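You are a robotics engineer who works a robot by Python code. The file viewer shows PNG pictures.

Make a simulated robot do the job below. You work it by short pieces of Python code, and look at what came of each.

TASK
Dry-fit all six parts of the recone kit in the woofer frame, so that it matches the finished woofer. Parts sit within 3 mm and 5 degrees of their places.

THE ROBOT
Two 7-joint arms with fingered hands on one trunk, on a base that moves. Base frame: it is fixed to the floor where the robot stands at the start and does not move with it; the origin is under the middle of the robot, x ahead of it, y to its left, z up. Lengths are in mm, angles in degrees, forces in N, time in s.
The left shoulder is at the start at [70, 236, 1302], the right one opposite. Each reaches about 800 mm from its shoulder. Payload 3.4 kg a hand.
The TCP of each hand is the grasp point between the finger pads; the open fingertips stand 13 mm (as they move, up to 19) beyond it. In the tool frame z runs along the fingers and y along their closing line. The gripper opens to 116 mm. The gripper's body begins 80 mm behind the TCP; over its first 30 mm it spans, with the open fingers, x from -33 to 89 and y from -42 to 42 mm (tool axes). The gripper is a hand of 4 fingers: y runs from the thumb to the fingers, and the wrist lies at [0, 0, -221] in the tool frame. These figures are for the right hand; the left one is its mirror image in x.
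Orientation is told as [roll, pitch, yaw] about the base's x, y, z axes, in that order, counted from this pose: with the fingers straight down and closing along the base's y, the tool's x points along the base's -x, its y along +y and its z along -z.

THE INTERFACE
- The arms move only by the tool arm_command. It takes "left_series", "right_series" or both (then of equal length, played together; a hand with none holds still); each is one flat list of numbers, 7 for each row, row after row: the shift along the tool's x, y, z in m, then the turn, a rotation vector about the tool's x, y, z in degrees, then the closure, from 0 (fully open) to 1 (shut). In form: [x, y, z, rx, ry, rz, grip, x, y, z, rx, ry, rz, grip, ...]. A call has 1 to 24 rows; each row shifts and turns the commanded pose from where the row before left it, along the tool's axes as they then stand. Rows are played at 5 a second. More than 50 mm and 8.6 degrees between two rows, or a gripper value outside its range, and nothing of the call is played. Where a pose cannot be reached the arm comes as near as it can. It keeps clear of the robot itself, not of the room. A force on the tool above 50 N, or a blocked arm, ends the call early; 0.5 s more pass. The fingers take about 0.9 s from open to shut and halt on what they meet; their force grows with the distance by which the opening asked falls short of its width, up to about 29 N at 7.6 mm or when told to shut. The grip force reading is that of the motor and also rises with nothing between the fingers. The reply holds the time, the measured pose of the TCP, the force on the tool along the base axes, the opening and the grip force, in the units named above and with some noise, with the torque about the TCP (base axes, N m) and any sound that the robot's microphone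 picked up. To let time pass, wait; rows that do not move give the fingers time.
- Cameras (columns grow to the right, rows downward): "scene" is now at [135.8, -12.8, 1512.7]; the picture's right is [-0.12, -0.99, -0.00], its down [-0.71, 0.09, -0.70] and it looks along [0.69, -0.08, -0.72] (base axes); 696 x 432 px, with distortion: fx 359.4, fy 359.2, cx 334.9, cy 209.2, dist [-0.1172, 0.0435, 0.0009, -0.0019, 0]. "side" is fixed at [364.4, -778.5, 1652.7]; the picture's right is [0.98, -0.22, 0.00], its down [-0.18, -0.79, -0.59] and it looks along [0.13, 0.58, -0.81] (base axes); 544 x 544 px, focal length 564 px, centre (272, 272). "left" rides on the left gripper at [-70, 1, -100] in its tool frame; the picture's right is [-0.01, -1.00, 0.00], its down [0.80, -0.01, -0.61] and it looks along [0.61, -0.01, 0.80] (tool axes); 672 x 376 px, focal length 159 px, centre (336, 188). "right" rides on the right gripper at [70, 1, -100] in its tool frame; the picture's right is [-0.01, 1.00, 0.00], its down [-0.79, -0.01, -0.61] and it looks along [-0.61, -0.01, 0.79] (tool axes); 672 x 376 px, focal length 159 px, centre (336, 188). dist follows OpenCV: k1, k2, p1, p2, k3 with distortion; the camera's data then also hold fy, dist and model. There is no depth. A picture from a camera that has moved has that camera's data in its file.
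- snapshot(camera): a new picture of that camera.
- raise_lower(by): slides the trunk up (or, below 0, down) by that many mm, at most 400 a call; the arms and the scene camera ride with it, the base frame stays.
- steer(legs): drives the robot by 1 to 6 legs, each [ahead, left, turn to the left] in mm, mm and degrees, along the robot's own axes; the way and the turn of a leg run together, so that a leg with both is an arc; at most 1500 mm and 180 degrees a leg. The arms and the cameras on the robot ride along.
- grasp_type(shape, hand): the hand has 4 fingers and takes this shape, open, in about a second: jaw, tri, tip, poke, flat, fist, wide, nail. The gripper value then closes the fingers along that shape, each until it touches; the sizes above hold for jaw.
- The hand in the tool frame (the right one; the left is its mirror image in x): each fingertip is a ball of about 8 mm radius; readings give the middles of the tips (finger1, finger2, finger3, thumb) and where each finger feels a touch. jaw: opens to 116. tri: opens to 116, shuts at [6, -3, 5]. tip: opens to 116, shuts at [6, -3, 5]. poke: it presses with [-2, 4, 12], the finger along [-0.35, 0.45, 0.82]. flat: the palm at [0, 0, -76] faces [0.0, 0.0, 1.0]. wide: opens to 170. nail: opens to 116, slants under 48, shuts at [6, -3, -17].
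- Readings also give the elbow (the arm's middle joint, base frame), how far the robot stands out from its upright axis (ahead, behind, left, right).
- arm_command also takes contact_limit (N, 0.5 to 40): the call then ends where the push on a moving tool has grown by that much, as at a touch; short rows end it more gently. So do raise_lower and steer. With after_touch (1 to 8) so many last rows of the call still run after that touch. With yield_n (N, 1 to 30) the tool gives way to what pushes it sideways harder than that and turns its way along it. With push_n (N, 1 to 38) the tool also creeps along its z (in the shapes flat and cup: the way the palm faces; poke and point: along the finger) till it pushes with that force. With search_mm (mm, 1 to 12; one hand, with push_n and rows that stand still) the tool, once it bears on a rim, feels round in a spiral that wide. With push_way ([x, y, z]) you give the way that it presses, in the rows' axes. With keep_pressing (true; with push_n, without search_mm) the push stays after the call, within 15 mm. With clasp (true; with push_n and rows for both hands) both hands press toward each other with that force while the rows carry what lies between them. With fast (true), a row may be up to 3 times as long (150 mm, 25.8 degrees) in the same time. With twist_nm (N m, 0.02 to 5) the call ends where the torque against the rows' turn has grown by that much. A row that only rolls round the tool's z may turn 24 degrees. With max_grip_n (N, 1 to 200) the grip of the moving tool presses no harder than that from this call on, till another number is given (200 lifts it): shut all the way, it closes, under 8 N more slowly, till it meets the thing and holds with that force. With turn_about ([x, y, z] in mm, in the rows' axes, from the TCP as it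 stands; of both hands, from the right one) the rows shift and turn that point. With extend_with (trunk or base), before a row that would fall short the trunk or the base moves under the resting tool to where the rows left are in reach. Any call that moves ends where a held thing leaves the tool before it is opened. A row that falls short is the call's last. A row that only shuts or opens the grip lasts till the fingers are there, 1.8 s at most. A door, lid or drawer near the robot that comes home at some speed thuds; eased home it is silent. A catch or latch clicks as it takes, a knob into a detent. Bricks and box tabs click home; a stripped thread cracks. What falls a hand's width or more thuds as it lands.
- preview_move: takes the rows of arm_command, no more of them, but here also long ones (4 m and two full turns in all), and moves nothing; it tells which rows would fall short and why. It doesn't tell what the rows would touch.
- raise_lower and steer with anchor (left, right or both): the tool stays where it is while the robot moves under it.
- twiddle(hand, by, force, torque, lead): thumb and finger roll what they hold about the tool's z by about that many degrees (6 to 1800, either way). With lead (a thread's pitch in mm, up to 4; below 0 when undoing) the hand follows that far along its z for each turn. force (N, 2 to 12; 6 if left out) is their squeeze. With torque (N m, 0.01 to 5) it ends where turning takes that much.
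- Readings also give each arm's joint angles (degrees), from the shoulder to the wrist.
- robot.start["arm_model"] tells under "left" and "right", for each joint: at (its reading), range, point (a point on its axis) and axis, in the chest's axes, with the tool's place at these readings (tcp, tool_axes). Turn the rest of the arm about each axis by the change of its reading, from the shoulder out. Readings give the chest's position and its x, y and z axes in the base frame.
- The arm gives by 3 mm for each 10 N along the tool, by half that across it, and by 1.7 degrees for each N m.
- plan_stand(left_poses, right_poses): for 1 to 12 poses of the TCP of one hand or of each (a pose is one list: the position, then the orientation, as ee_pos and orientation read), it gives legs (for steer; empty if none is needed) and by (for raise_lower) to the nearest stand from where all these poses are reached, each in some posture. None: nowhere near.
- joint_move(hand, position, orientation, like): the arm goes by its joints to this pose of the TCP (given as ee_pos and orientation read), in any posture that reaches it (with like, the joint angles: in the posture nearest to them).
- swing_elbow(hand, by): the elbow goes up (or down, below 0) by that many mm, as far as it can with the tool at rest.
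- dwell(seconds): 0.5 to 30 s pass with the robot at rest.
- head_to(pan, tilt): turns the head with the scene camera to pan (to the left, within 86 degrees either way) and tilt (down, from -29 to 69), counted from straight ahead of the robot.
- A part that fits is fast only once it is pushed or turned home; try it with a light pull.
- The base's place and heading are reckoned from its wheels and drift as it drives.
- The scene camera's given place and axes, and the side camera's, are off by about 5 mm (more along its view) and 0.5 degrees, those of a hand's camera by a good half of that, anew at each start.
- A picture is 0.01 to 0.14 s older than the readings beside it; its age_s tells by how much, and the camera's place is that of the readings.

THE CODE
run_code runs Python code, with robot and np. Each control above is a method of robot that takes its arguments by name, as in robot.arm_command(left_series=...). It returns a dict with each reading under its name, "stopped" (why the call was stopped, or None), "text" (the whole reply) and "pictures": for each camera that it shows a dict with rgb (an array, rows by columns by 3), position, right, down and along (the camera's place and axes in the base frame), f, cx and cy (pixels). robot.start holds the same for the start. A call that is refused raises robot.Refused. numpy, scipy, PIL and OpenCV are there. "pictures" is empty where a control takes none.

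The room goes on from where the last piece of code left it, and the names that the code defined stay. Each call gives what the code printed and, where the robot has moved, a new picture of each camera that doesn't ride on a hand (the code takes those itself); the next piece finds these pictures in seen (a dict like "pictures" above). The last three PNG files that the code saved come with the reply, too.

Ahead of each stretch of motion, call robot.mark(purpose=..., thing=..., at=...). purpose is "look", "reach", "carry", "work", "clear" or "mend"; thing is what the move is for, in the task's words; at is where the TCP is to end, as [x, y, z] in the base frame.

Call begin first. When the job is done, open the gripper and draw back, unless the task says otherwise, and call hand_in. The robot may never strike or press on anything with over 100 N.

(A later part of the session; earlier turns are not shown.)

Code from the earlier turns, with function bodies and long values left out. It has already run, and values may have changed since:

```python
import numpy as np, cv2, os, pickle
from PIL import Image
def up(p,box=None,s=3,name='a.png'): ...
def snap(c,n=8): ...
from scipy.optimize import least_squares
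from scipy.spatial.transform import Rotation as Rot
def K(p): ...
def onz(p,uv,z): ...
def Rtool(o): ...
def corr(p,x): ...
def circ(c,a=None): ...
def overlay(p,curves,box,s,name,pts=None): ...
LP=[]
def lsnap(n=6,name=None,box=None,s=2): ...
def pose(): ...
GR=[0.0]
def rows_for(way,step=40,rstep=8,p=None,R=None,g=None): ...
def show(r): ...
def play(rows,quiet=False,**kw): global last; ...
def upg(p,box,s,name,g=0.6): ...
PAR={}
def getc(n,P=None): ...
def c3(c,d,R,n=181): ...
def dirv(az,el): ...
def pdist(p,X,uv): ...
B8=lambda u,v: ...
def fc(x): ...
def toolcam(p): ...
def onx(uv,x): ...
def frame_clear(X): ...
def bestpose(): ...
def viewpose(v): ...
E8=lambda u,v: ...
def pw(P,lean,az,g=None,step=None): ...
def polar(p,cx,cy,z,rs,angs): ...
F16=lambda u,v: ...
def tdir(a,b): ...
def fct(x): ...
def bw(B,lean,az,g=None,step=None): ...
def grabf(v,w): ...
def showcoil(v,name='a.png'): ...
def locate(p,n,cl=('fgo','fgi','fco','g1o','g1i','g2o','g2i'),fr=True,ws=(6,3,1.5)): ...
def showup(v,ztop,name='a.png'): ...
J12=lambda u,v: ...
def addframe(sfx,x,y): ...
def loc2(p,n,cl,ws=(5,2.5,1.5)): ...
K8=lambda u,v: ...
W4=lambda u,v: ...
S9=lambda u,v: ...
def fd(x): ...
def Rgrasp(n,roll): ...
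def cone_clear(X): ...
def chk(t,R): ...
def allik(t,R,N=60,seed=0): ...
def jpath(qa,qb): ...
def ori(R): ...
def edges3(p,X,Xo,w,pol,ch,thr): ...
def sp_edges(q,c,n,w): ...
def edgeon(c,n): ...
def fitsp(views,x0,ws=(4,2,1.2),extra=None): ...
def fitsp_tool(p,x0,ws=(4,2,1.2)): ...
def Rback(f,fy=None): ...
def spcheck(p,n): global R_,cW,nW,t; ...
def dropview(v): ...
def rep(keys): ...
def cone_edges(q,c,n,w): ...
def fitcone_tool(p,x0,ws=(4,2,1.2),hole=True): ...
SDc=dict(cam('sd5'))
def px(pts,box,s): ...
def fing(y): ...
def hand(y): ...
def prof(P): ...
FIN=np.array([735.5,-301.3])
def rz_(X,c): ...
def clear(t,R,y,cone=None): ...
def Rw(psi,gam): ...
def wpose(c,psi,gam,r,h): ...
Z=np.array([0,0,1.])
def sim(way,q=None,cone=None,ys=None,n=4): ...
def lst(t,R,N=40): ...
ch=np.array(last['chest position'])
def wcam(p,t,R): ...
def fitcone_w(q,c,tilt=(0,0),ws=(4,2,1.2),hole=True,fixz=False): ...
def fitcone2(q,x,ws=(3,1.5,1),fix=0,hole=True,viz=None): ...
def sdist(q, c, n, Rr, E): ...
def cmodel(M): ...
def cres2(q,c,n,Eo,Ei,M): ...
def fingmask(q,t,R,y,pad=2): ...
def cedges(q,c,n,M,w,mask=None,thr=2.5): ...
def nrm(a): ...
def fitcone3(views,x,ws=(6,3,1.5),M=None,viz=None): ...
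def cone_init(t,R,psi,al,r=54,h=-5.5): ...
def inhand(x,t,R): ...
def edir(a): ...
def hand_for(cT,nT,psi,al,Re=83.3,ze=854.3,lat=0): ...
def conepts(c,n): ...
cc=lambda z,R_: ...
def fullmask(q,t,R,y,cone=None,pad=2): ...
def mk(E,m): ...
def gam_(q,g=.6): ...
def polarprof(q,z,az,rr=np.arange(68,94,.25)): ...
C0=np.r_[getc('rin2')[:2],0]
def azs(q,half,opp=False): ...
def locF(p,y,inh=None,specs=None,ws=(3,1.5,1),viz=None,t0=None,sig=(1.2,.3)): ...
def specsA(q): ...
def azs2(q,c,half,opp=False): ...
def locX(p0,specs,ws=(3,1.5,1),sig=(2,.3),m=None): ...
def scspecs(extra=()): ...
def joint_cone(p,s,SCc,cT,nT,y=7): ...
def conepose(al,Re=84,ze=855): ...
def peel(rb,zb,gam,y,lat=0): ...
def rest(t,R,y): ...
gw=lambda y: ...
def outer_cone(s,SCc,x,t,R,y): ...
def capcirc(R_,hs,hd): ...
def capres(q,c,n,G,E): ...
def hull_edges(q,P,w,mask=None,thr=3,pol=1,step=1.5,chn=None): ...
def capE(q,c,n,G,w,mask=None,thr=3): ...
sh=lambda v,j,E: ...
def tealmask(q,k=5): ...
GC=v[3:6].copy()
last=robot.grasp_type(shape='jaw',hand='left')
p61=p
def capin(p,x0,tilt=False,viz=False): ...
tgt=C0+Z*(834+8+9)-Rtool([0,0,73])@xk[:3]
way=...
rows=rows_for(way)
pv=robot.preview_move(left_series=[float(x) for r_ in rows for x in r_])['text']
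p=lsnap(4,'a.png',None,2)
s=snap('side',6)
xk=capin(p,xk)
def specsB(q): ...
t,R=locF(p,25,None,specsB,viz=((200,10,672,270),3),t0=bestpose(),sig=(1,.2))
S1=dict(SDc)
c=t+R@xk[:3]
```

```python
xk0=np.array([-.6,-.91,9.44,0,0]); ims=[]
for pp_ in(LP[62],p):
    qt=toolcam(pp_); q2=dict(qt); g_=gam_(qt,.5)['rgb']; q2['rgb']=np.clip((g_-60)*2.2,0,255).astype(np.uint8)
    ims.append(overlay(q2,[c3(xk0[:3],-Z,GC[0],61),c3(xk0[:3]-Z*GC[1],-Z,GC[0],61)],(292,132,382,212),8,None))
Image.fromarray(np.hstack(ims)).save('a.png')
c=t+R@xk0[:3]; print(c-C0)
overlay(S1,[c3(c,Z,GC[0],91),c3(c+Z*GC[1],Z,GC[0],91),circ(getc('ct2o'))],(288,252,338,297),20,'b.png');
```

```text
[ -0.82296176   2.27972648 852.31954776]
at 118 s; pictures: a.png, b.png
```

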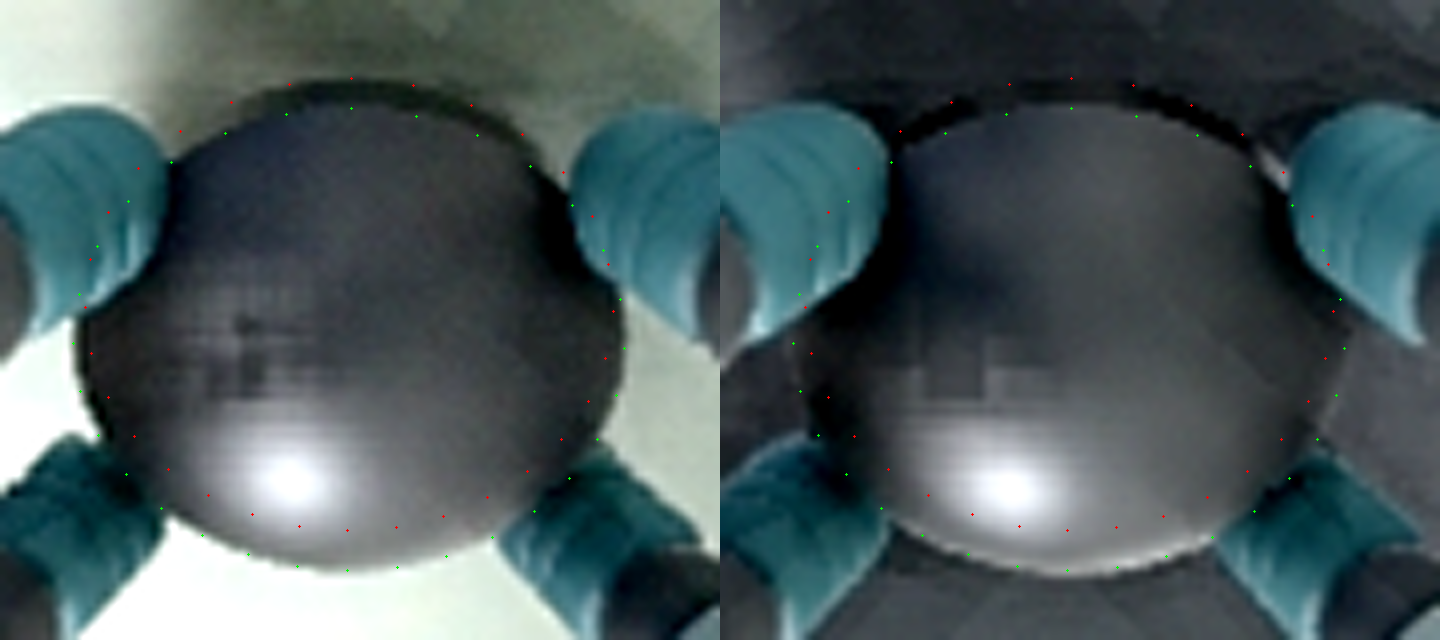

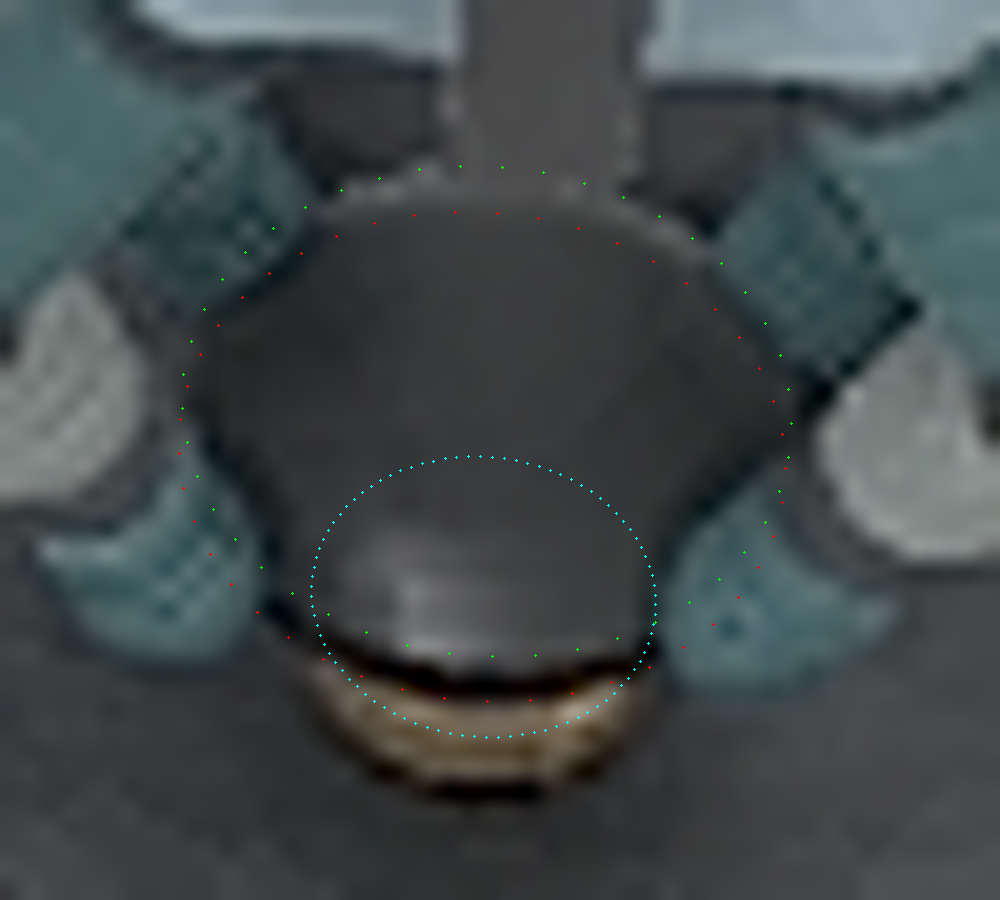

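```python
xk=xk0.copy(); xk[0]=-.45
tcur=t.copy(); tcur[2]-=.7; Rv=Rtool([0,0,73]); tgt=C0+Z*842.3-Rv@xk[:3]
play(rows_for([(tgt+[0,0,4],Rv,None,8),(tgt,Rv,None,5)],p=tcur,R=R))
p=lsnap(4); s=snap('side',8)
t,R=locF(p,25,None,specsB,t0=bestpose(),sig=(1,.2))
c=t+R@xk[:3]; print('cap base',(c-C0).round(2),'readings',(bestpose()[0]+bestpose()[1]@xk[:3]-C0).round(2),np.round(ori(R),2))
S1=dict(SDc); S1['rgb']=gam_(s,.7)['rgb'].astype(np.uint8)
overlay(S1,[c3(c,Z,GC[0],91),c3(c+Z*GC[1],Z,GC[0],91)],(288,252,338,297),20,'b.png')
qt=toolcam(p); q2=dict(qt); g_=gam_(qt,.5)['rgb']; q2['rgb']=np.clip((g_-60)*2.2,0,255).astype(np.uint8)
overlay(q2,[c3(xk[:3],-Z,GC[0],61),c3(xk[:3]-Z*GC[1],-Z,GC[0],61)],(292,132,382,212),8,'a.png');
```

```text
stopped None
time 119.0
left_ee_pos [565.7, -234.0, 852.1]
left_orientation [0.2, -0.2, 72.9]
left_wrist_force [-0.6, 1.3, 0.3]
left_wrist_torque [0.0, 0.02, 0.01]
left_width 37.5
left_grasp_force 4.7
left_fingertips [[-17.8, 22.9, 4.3], [18.8, 25.8, 4.3], [18.6, -23.9, 3.5], [-17.8, -27.9, 5.2]]
left_joint angles [35.5, 53.7, -85.0, 112.1, 43.3, -68.0, -112.7]
elbow uv [ 493.  169. 1208.] chest [215.5, -329.0, 1356.6]
>> left_touch: [[-15.0, 19.9, 4.4], [15.9, 19.6, 4.2], [16.4, -20.6, 4.2], [-16.3, -23.4, 4.8]]
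>> left joints allow a turn about the tool's z of: [90.0, -350.0]
LP 64 [ 587.1 -167.7  952.6] [0. 0. 0.]
loc [ 0.09 -0.09  0.62 -0.03  0.09  0.23] [0.06 0.05 0.12 0.09 0.06 0.09] [(88, 54, -0.38, 0.41), (64, 74, 0.36, 0.36), (83, 36, 0.52, 0.52), (64, 58, -0.43, 0.43)]
cap base [ -0.09   0.06 843.44] readings [ -0.17   0.15 842.82] [ 0.22 -0.14 73.11]
at 119 s; pictures: scene, side, b.png, a.png
```

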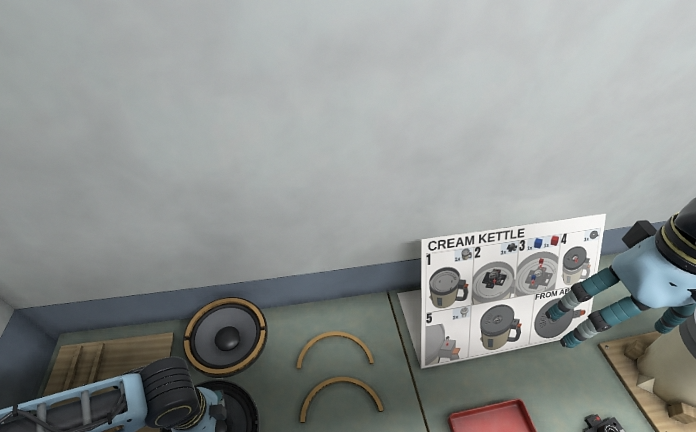

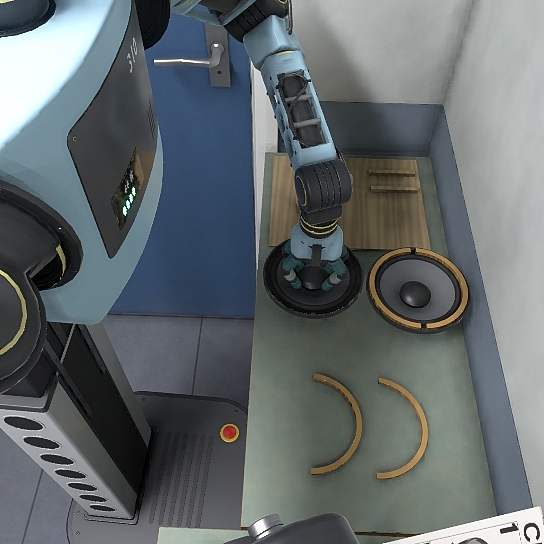

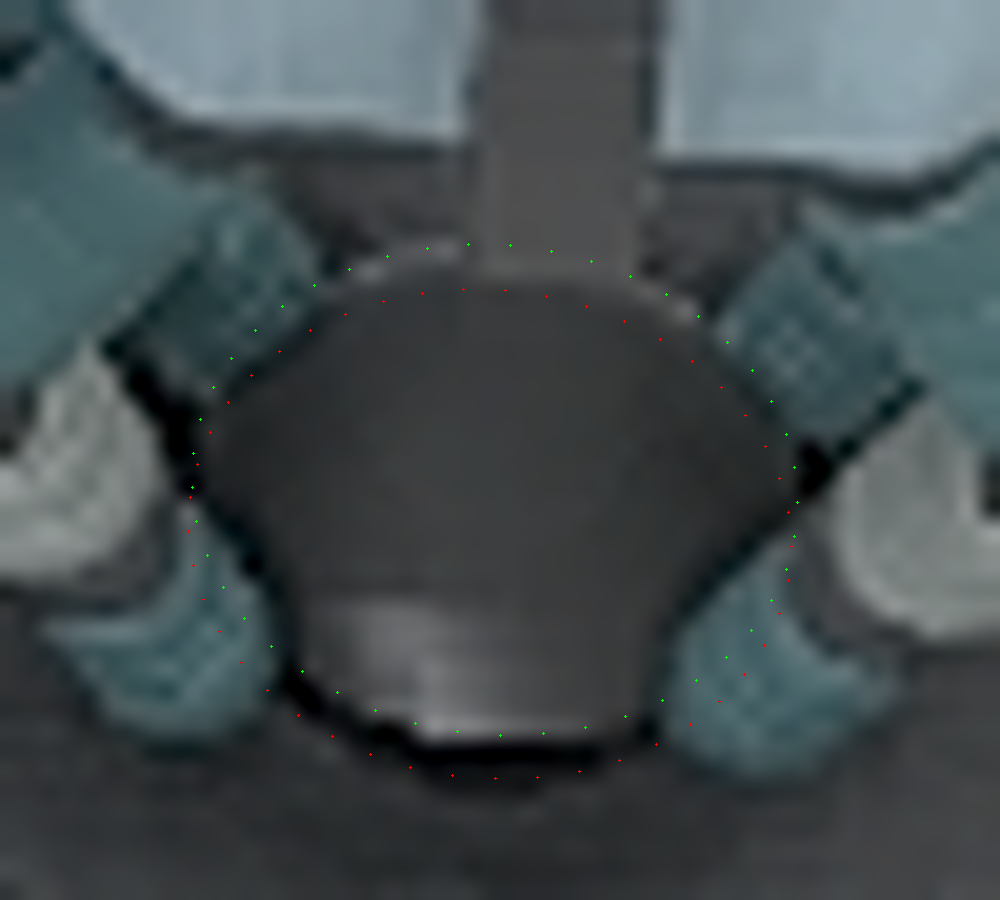

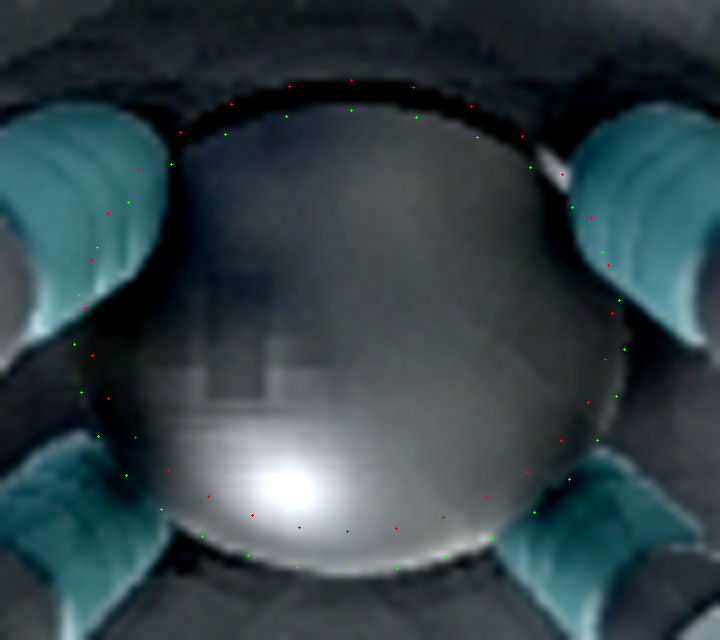

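```python
robot.mark(purpose='carry',thing='dust cap',at=[565.7,-234,848])
play([[0,0,0.0015,0,0,0,0.72]]*2+[[0,0,0.001,0,0,0,0.72]]*2,contact_limit=2.5)
p=lsnap(4); t,R=locF(p,25,None,specsB,t0=bestpose(),sig=(1,.2))
c=t+R@xk[:3]; print('cap base',(c-C0).round(2),'readings',(bestpose()[0]+bestpose()[1]@xk[:3]-C0).round(2),np.round(ori(R),2))
qt=toolcam(p); q2=dict(qt); g_=gam_(qt,.5)['rgb']; q2['rgb']=np.clip((g_-60)*2.2,0,255).astype(np.uint8)
overlay(q2,[c3(xk[:3],-Z,GC[0],61),c3(xk[:3]-Z*GC[1],-Z,GC[0],61)],(292,132,382,212),8,'a.png');
```

```text
stopped stopped in row 3 (left hand): the force on the tool changed by as much as was asked; the commanded pose now lies on the row's line, as far along as the tool got
time 120.1
left_ee_pos [565.7, -234.3, 851.6]
left_orientation [0.1, -0.2, 72.9]
left_wrist_force [0.5, 0.2, 0.0]
left_wrist_torque [0.0, -0.02, 0.0]
left_width 37.3
left_grasp_force 4.2
left_fingertips [[-17.8, 22.9, 4.3], [18.8, 25.8, 4.3], [18.6, -23.9, 3.5], [-17.8, -27.9, 5.2]]
left_joint angles [35.4, 53.6, -85.0, 112.0, 43.1, -68.0, -112.6]
elbow uv [ 496.  169. 1205.] chest [215.5, -328.9, 1356.5]
>> left_touch: [[-16.2, 20.5, 3.6], [16.8, 20.6, 5.0], [17.3, -21.0, 4.1], [-17.0, -23.9, 5.7]]
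>> left joints allow a turn about the tool's z of: [90.0, -350.0]
>> stopped in row 3 (left hand): the force on the tool changed by as much as was asked; the commanded pose now lies on the row's line, as far along as the tool got
LP 65 [ 586.9 -168.   952.2] [0. 0. 0.]
loc [ 0.08 -0.21  0.36 -0.03  0.08  0.25] [0.06 0.05 0.11 0.09 0.06 0.1 ] [(88, 54, -0.35, 0.42), (64, 74, 0.37, 0.37), (83, 36, 0.54, 0.54), (64, 56, -0.44, 0.44)]
cap base [ -0.13  -0.35 842.71] readings [ -0.2   -0.14 842.36] [ 0.13 -0.15 73.14]
at 120 s; pictures: scene, side, a.png
```

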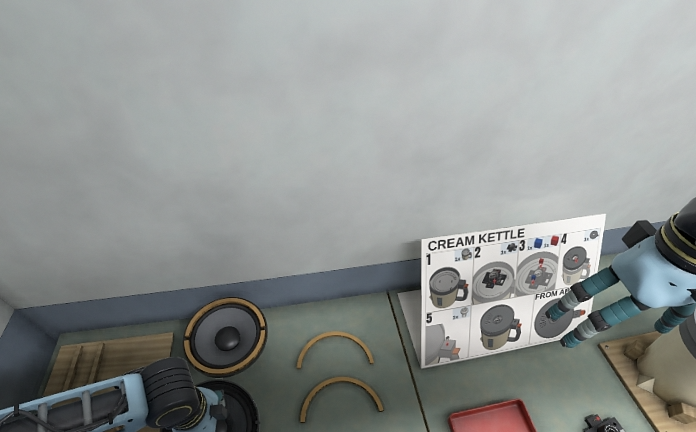

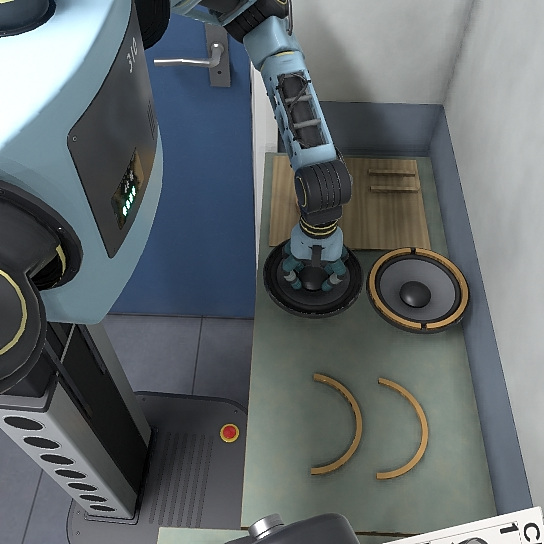

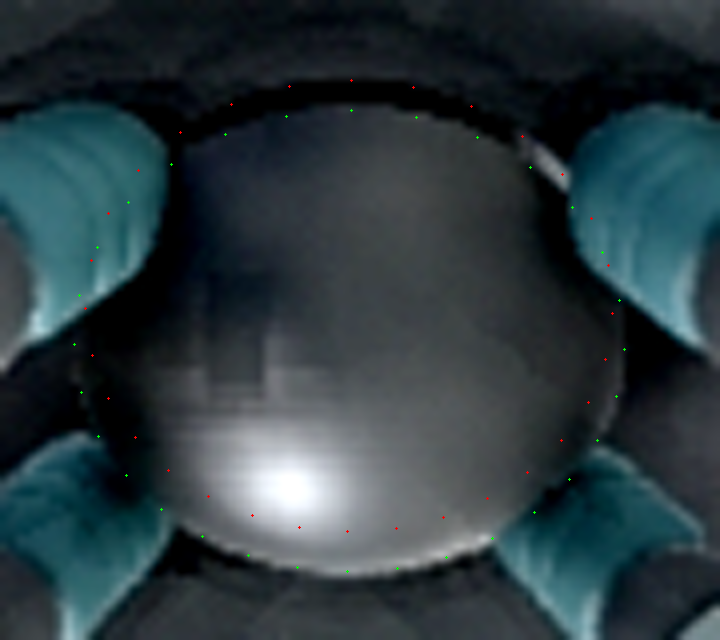

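```python
robot.mark(purpose='clear',thing='dust cap',at=[565.7,-234.3,880])
play([[0,0,0,0,0,0,0.665],[0,0,-0.0003,0,0,0,0.64],[0,0,-0.0005,0,0,0,0.615],[0,0,-0.001,0,0,0,0.59],[0,0,-0.002,0,0,0,0.585],[0,0,-0.008,0,0,0,0.585]])
p=lsnap(4); s=snap('side',8); t,R=locF(p,31,None,specsB,t0=bestpose(),sig=(1,.2))
q=wcam(p,t,R); q2=dict(q); g_=gam_(q,.5)['rgb']; q2['rgb']=np.clip((g_-60)*2.2,0,255).astype(np.uint8); c=C0+Z*834
overlay(q2,[c3(c,Z,GC[0],61),c3(c+Z*GC[1],Z,GC[0],61)],(292,112,382,202),10,'a.png')
S1=dict(SDc); S1['rgb']=gam_(s,.7)['rgb'].astype(np.uint8)
overlay(S1,[c3(c,Z,GC[0],91),c3(c+Z*GC[1],Z,GC[0],91)],(288,255,338,303),20,'b.png');
```

```text
stopped None
time 122.3
left_ee_pos [567.3, -232.9, 861.8]
left_orientation [0.1, -0.2, 72.9]
left_wrist_force [0.4, -0.2, 0.2]
left_wrist_torque [-0.03, -0.04, -0.01]
left_width 48.9
left_grasp_force 0.0
left_fingertips [[-18.9, 30.9, 3.7], [19.4, 33.1, 4.0], [18.8, -30.8, 4.1], [-17.1, -32.6, 3.9]]
left_joint angles [36.1, 54.7, -84.4, 114.1, 44.0, -69.2, -112.5]
elbow uv [ 493.  176. 1211.] chest [215.4, -329.0, 1356.5]
>> left joints allow a turn about the tool's z of: [70.0, -350.0]
LP 66 [ 587.1 -167.7  961.5] [0. 0. 0.]
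loc [-0.43 -0.85  1.91  0.1   0.12  0.2 ] [0.08 0.07 0.14 0.11 0.06 0.07] [(88, 54, -0.49, 0.54), (64, 76, 0.35, 0.35), (83, 37, 0.45, 0.45), (64, 71, -0.34, 0.53)]
at 122 s; pictures: scene, side, a.png, b.png
```

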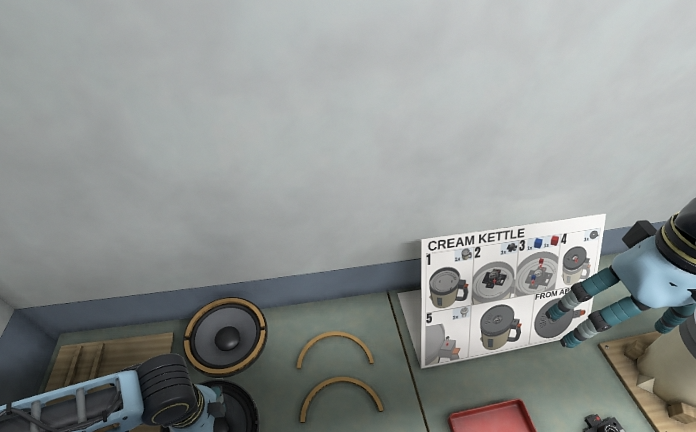

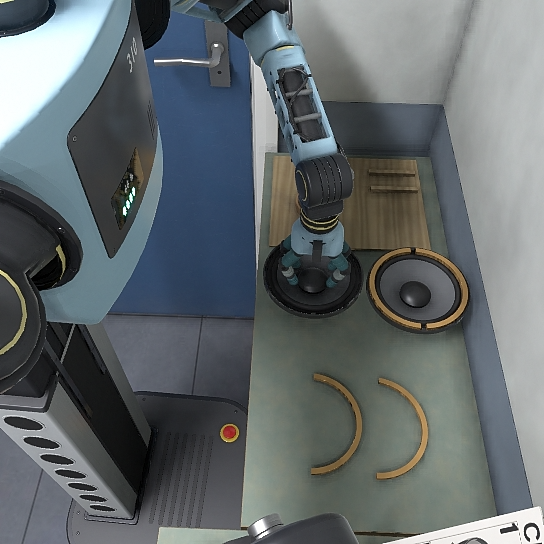

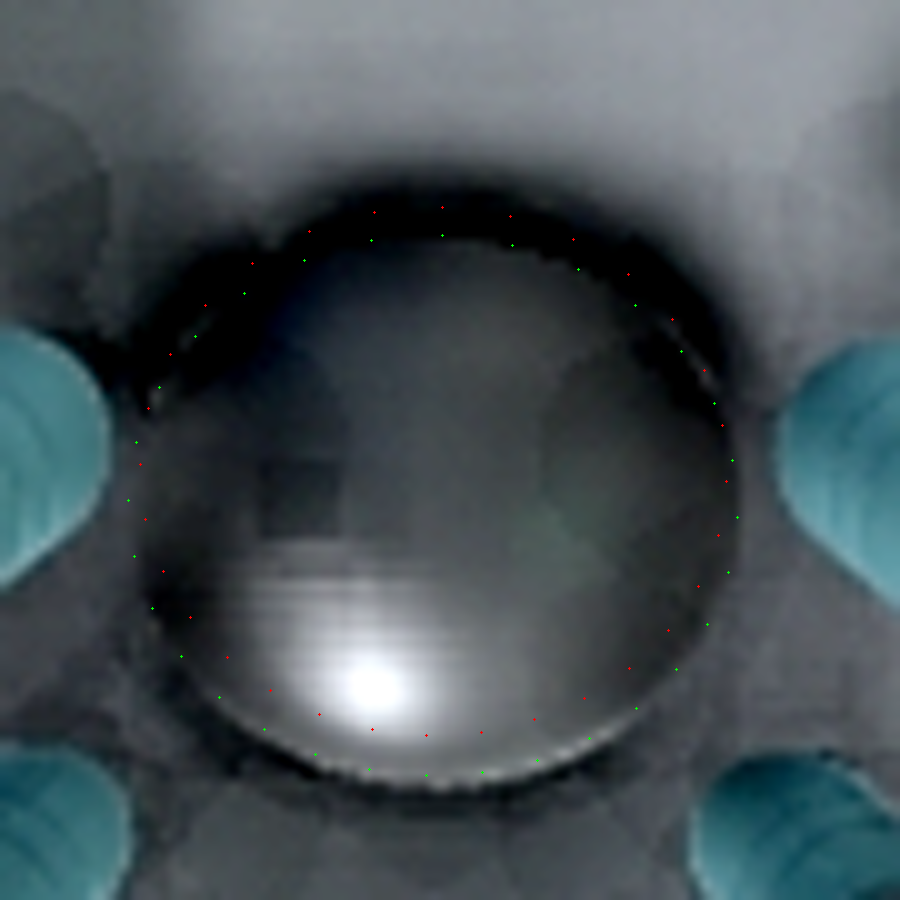

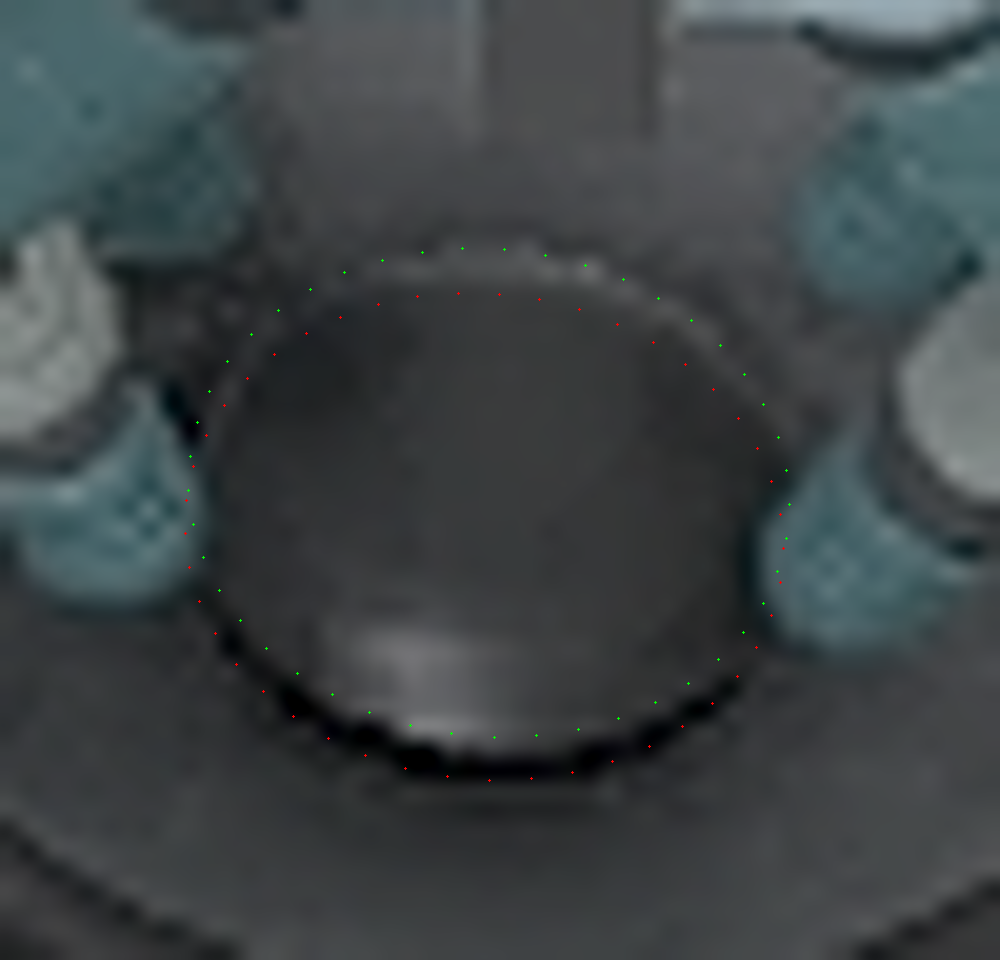

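```python
sc=snap('scene',4); SCn=corr(sc,np.array([PAR[f'msc{i}'] for i in range(6)]))
upg(sc,(420,170,696,432),4,'a.png',.8)
pr=robot.snapshot(camera='right')['pictures']['right']; up(pr,None,2,'b.png')
print(last['right_ee_pos'],last['right_elbow'])
for nm,uv,z in(('tray',(490,420),790),('mech',(607,422),800),('board corner',(602,345),795),('kettle left',(655,365),880),('poster top',(605,215),1040)): print(nm,onz(SCn,np.array([uv],float),z)[0].round())
G2=getc('g2o')[:2]; G1=getc('g1o')[:2]
ch0=ch.copy(); ch=np.array(last['chest position']); Rc=np.array(last['chest axes']).T
gp=np.r_[G2,0]+edir(10)*76.7
q_=sim([(np.array([575,-250,900.]),76),(gp+Z*905,100)])
keep=last; last=dict(last); ch=ch-Z*115; last['left_ee_pos']=gp+Z*790; last['left_orientation']=[0,0,100]
sim([(gp+Z*771,100),(gp+Z*885,100),(C0+edir(15)*76.7+Z*880,105),(C0+edir(15)*76.7+Z*852,105),(C0+edir(15)*76.7+Z*890,105),(np.r_[G1,850]+edir(-17)*76.7,73),(np.r_[G1,771]+edir(-17)*76.7,73)],q=q_)
last=keep; ch=np.array(last['chest position'])
```

```text
[383.9, -769.8, 1173.3] [79.9, -806.7, 1428.9]
tray [ 376. -730.  790.]
mech [ 268. -937.  800.]
board corner [  381. -1069.   795.]
kettle left [  302. -1056.   880.]
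poster top [  562. -1107.  1040.]
0 [ 575. -250.  900.] q [  39.   54.  -82.  118.   48.  -75. -109.] err 0.0 elbow uv [ 502.  169. 1217.] wr [ 575. -250. 1121.]
1 [ 679. -481.  905.] q [  53.    2.  -75.   56.   52.  -80. -100.] err 0.0 elbow uv [ 594.  -61. 1198.] wr [ 679. -481. 1126.]
0 [ 679. -481.  771.] q [  52.   -0.  -75.   51.   52.  -77. -101.] err 0.0 elbow uv [ 590.  -70. 1079.] wr [ 679. -481.  992.]
1 [ 679. -481.  885.] q [ 59.   7. -71.  71.  56. -93. -94.] err 0.0 elbow uv [ 612.  -38. 1108.] wr [ 679. -481. 1106.]
2 [ 642. -214.  880.] q [ 41.  63. -63. 121.  63. -85. -93.] err 0.0 elbow uv [ 491.  196. 1138.] wr [ 642. -214. 1101.]
3 [ 642. -214.  852.] q [ 39.  61. -65. 118.  60. -82. -93.] err 0.0 elbow uv [ 491.  192. 1129.] wr [ 642. -214. 1073.]
4 [ 642. -214.  890.] q [ 42.  63. -63. 122.  64. -87. -93.] err 0.0 elbow uv [ 492.  197. 1142.] wr [ 642. -214. 1111.]
5 [ 578. -488.  850.] q [  53.    8.  -79.   86.   53.  -92. -105.] err 0.0 elbow uv [ 594.  -34. 1079.] wr [ 578. -488. 1071.]
6 [ 578. -488.  771.] q [  48.    5.  -84.   74.   49.  -81. -109.] err 0.0 elbow uv [ 577.  -47. 1059.] wr [ 578. -488.  992.]
at 122 s; pictures: a.png, b.png
```

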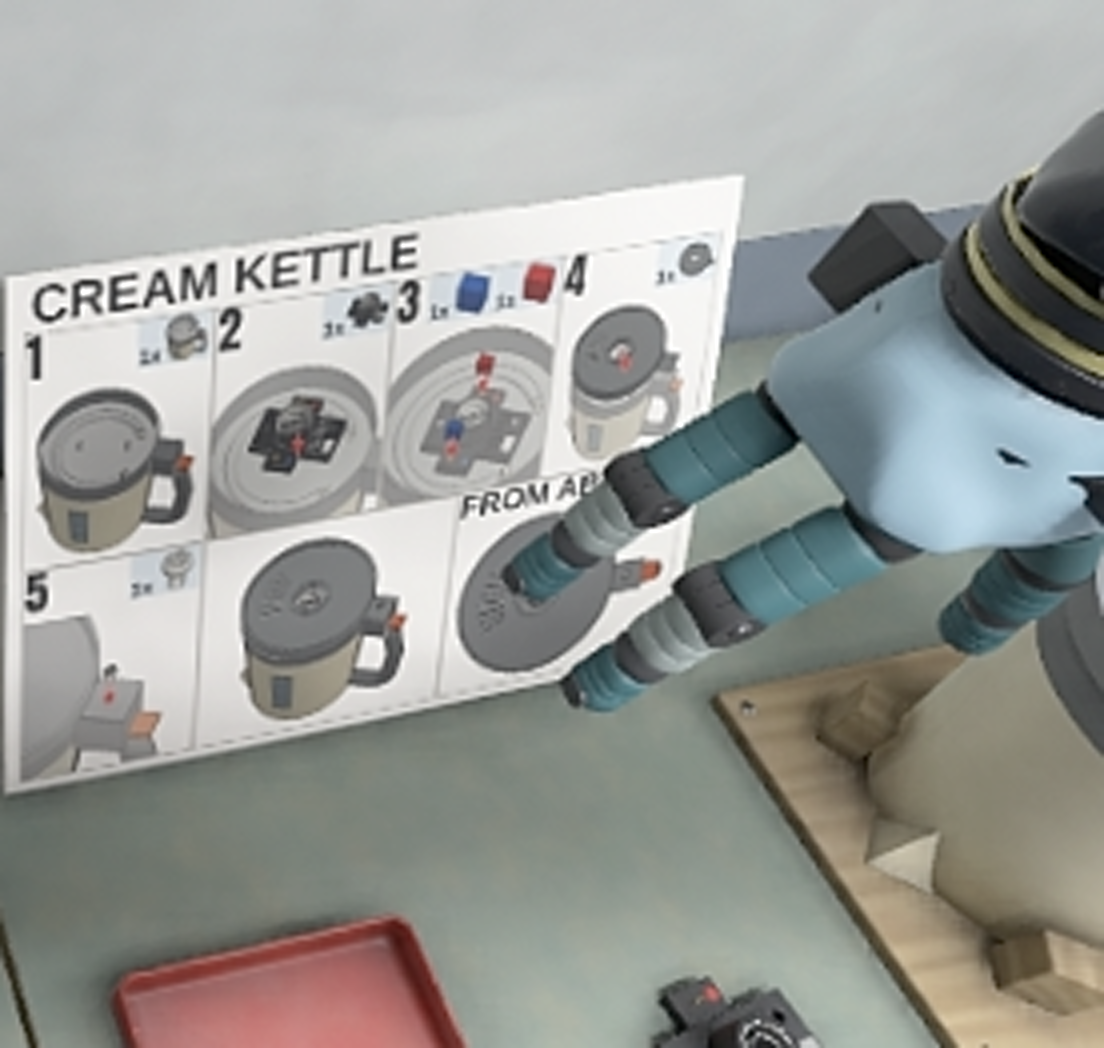

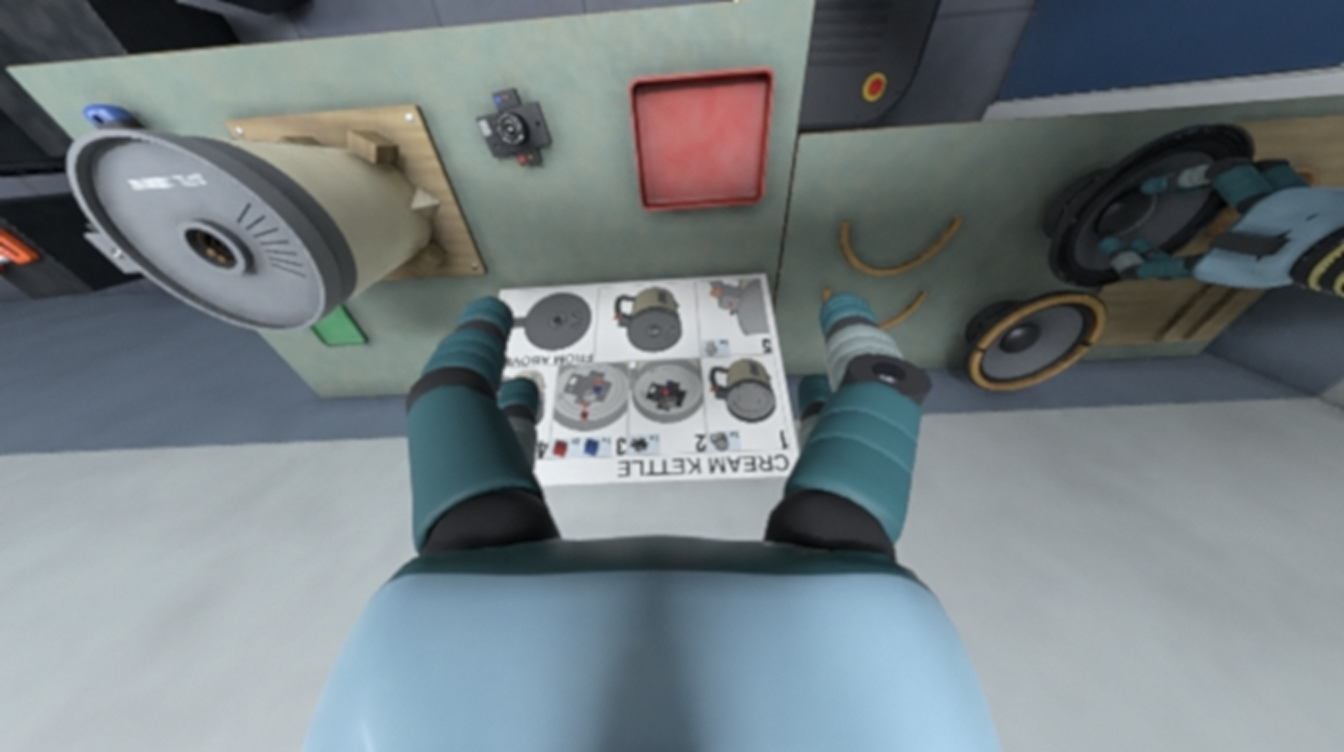

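```python
t,R=pose()
robot.mark(purpose='clear',thing='dust cap',at=[575,-250,895])
play(rows_for([(t+[0,0,14],73,None,20),(np.array([578,-255,895.]),76,None,35)]),quiet=True)
robot.mark(purpose='reach',thing='gasket half',at=[float(x) for x in gp+Z*771])
last=robot.grasp_type(shape='nail',hand='left'); GR[0]=0
way=[(np.array([612,-370,897.]),88,0.6,45),(gp+Z*890,100,0.81,45)]
rows=rows_for(way); pv=robot.preview_move(left_series=[float(x) for r_ in rows for x in r_])['text']; print(len(rows),pv)
assert pv.startswith('every row')
play(rows,quiet=True)
last=robot.raise_lower(by=-95); show(last)
ch=np.array(last['chest position']); Rc=np.array(last['chest axes']).T
p=lsnap(4,'a.png',None,2); s=snap('side',6); upg(s,(350,340,480,470),8,'b.png',.8)
```

```text
6 every row is in reach
left fingertips at the last pose, as now bent (base frame): [[612.0, -473.0, 885.0], [618.0, -511.0, 886.0], [746.0, -488.0, 885.0], [740.0, -452.0, 885.0]]
stopped None
time 127.8
left_ee_pos [677.6, -482.0, 795.3]
left_orientation [0.0, -0.1, 100.2]
left_wrist_force [0.4, 0.2, 0.4]
left_wrist_torque [0.05, -0.02, 0.02]
left_width 22.2
left_grasp_force 0.0
left_fingertips [[-19.1, 19.6, -18.9], [19.8, 19.6, -17.2], [18.8, -19.1, -17.6], [-19.2, -19.3, -17.5]]
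left_joint angles [51.6, 1.1, -75.0, 53.9, 51.1, -77.6, -100.2]
elbow uv [ 591.  -65. 1098.] chest [216.0, -331.2, 1262.5]
LP 67 [ 665.4 -413.8  895.8] [0. 0. 0.]
at 128 s; pictures: scene, side, a.png, b.png
```

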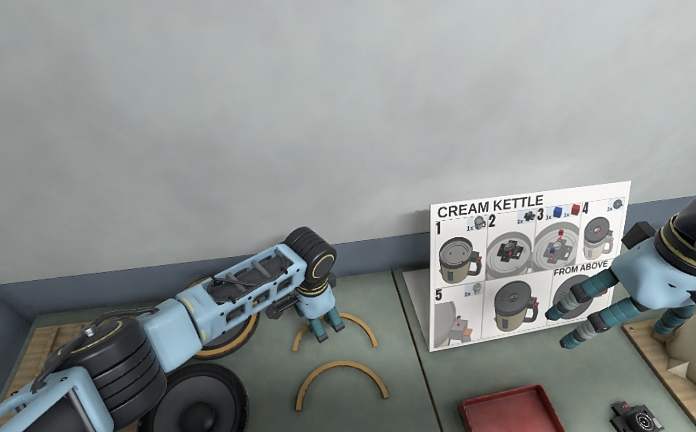

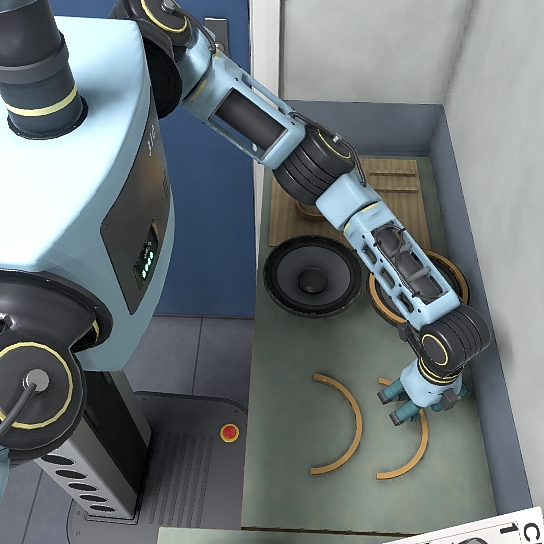

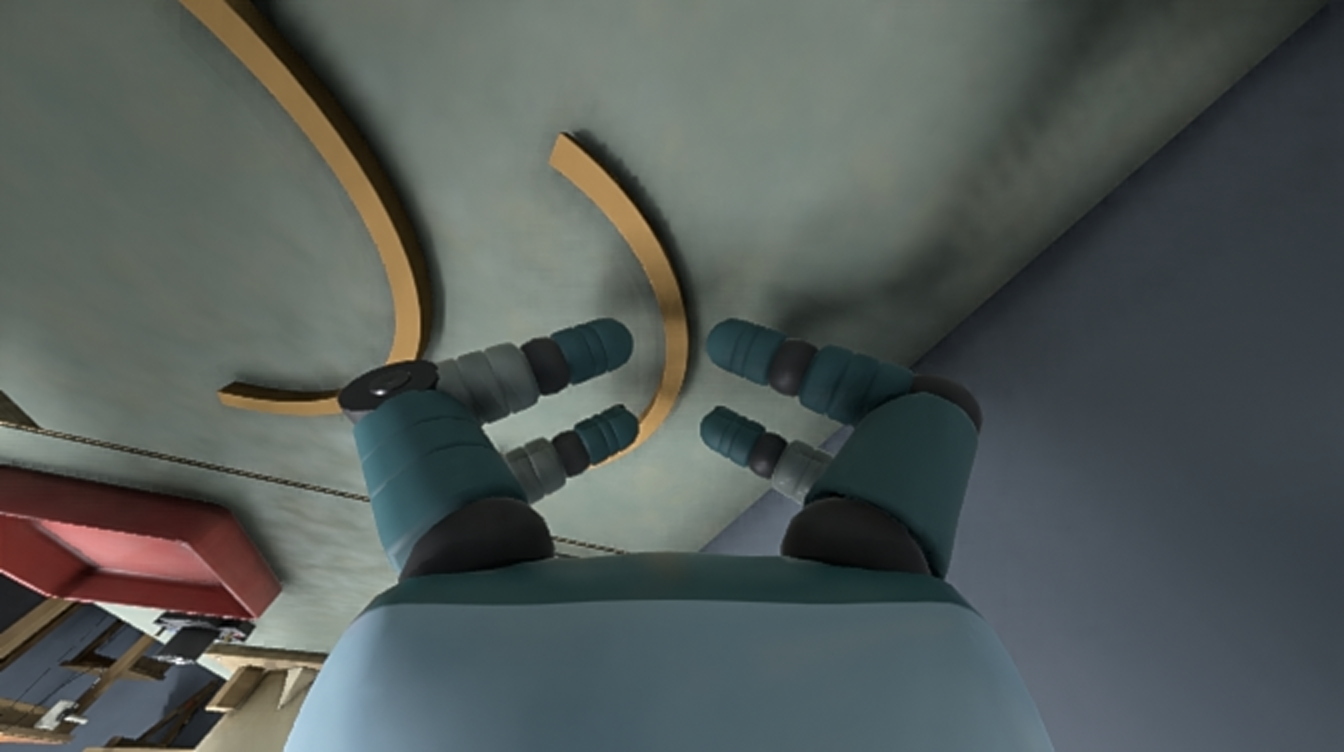

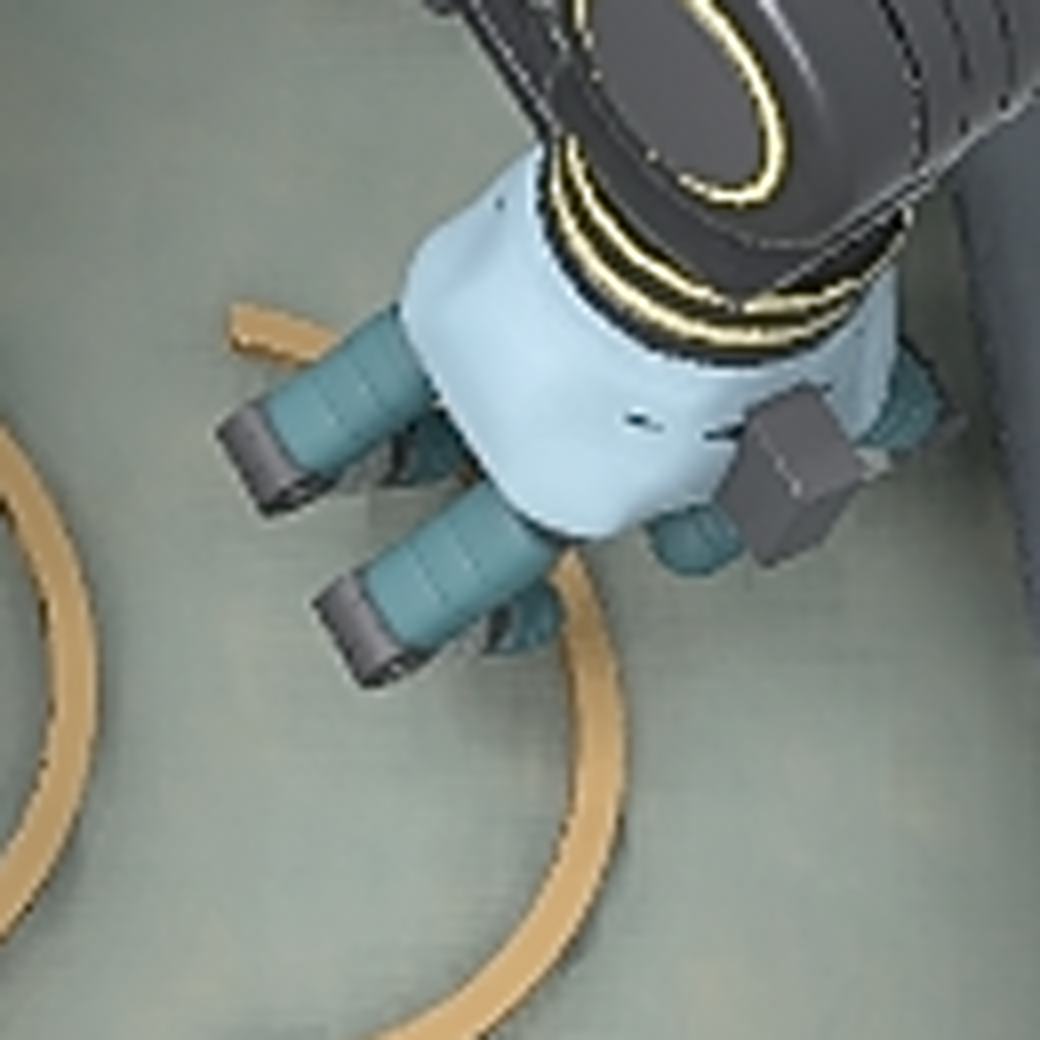

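```python
t,R=bestpose(); tl,Rl=loc2(p,'p67',['g1o','g1i','g2o','g2i']); print('image pose - readings',(tl-t).round(2),np.degrees(Rot.from_matrix(Rl@R.T).as_rotvec()).round(2))
q=wcam(p,tl,Rl); q['rgb']=gam_(q,.7)['rgb'].astype(np.uint8)
aa=np.arange(-108,72,2.)
cur=[circ([*G,z,r_],aa) for G in(G1,G2) for z,r_ in((788.28,83.25),(788.28,74.69),(779.4,83.25))]
overlay(q,cur,(80,0,380,250),4,'a.png')
upg(p,(265,55,305,95),20,'b.png',.7); upg(p,(100,180,140,220),20,'c.png',.7)
print('knuckle',onx(px([(388,378)],(0,0),2),-28.5).round(1),'dip',onx(px([(545,365),(793,368)],(0,0),2),-19).round(1),'nail',onx(px([(621,405),(718,407)],(0,0),2),16).round(1))
```

```text
p67 [0.74, -0.85, 0.52, -0.13, 0.01, -0.14] {'g1o': (17, 0.2), 'g1i': (19, 0.17), 'g2o': (20, 0.15), 'g2i': (14, 0.11)}
image pose - readings [ 0.89  0.37 -0.81] [ 0.08 -0.   -0.17]
knuckle [[-28.5  58.2 -48. ]] dip [[-19.   33.5 -29.6]
 [-19.  -34.3 -30. ]] nail [[ 16.   18.6  -7.5]
 [ 16.  -19.7  -8.3]]
at 128 s; pictures: a.png, b.png, c.png
```

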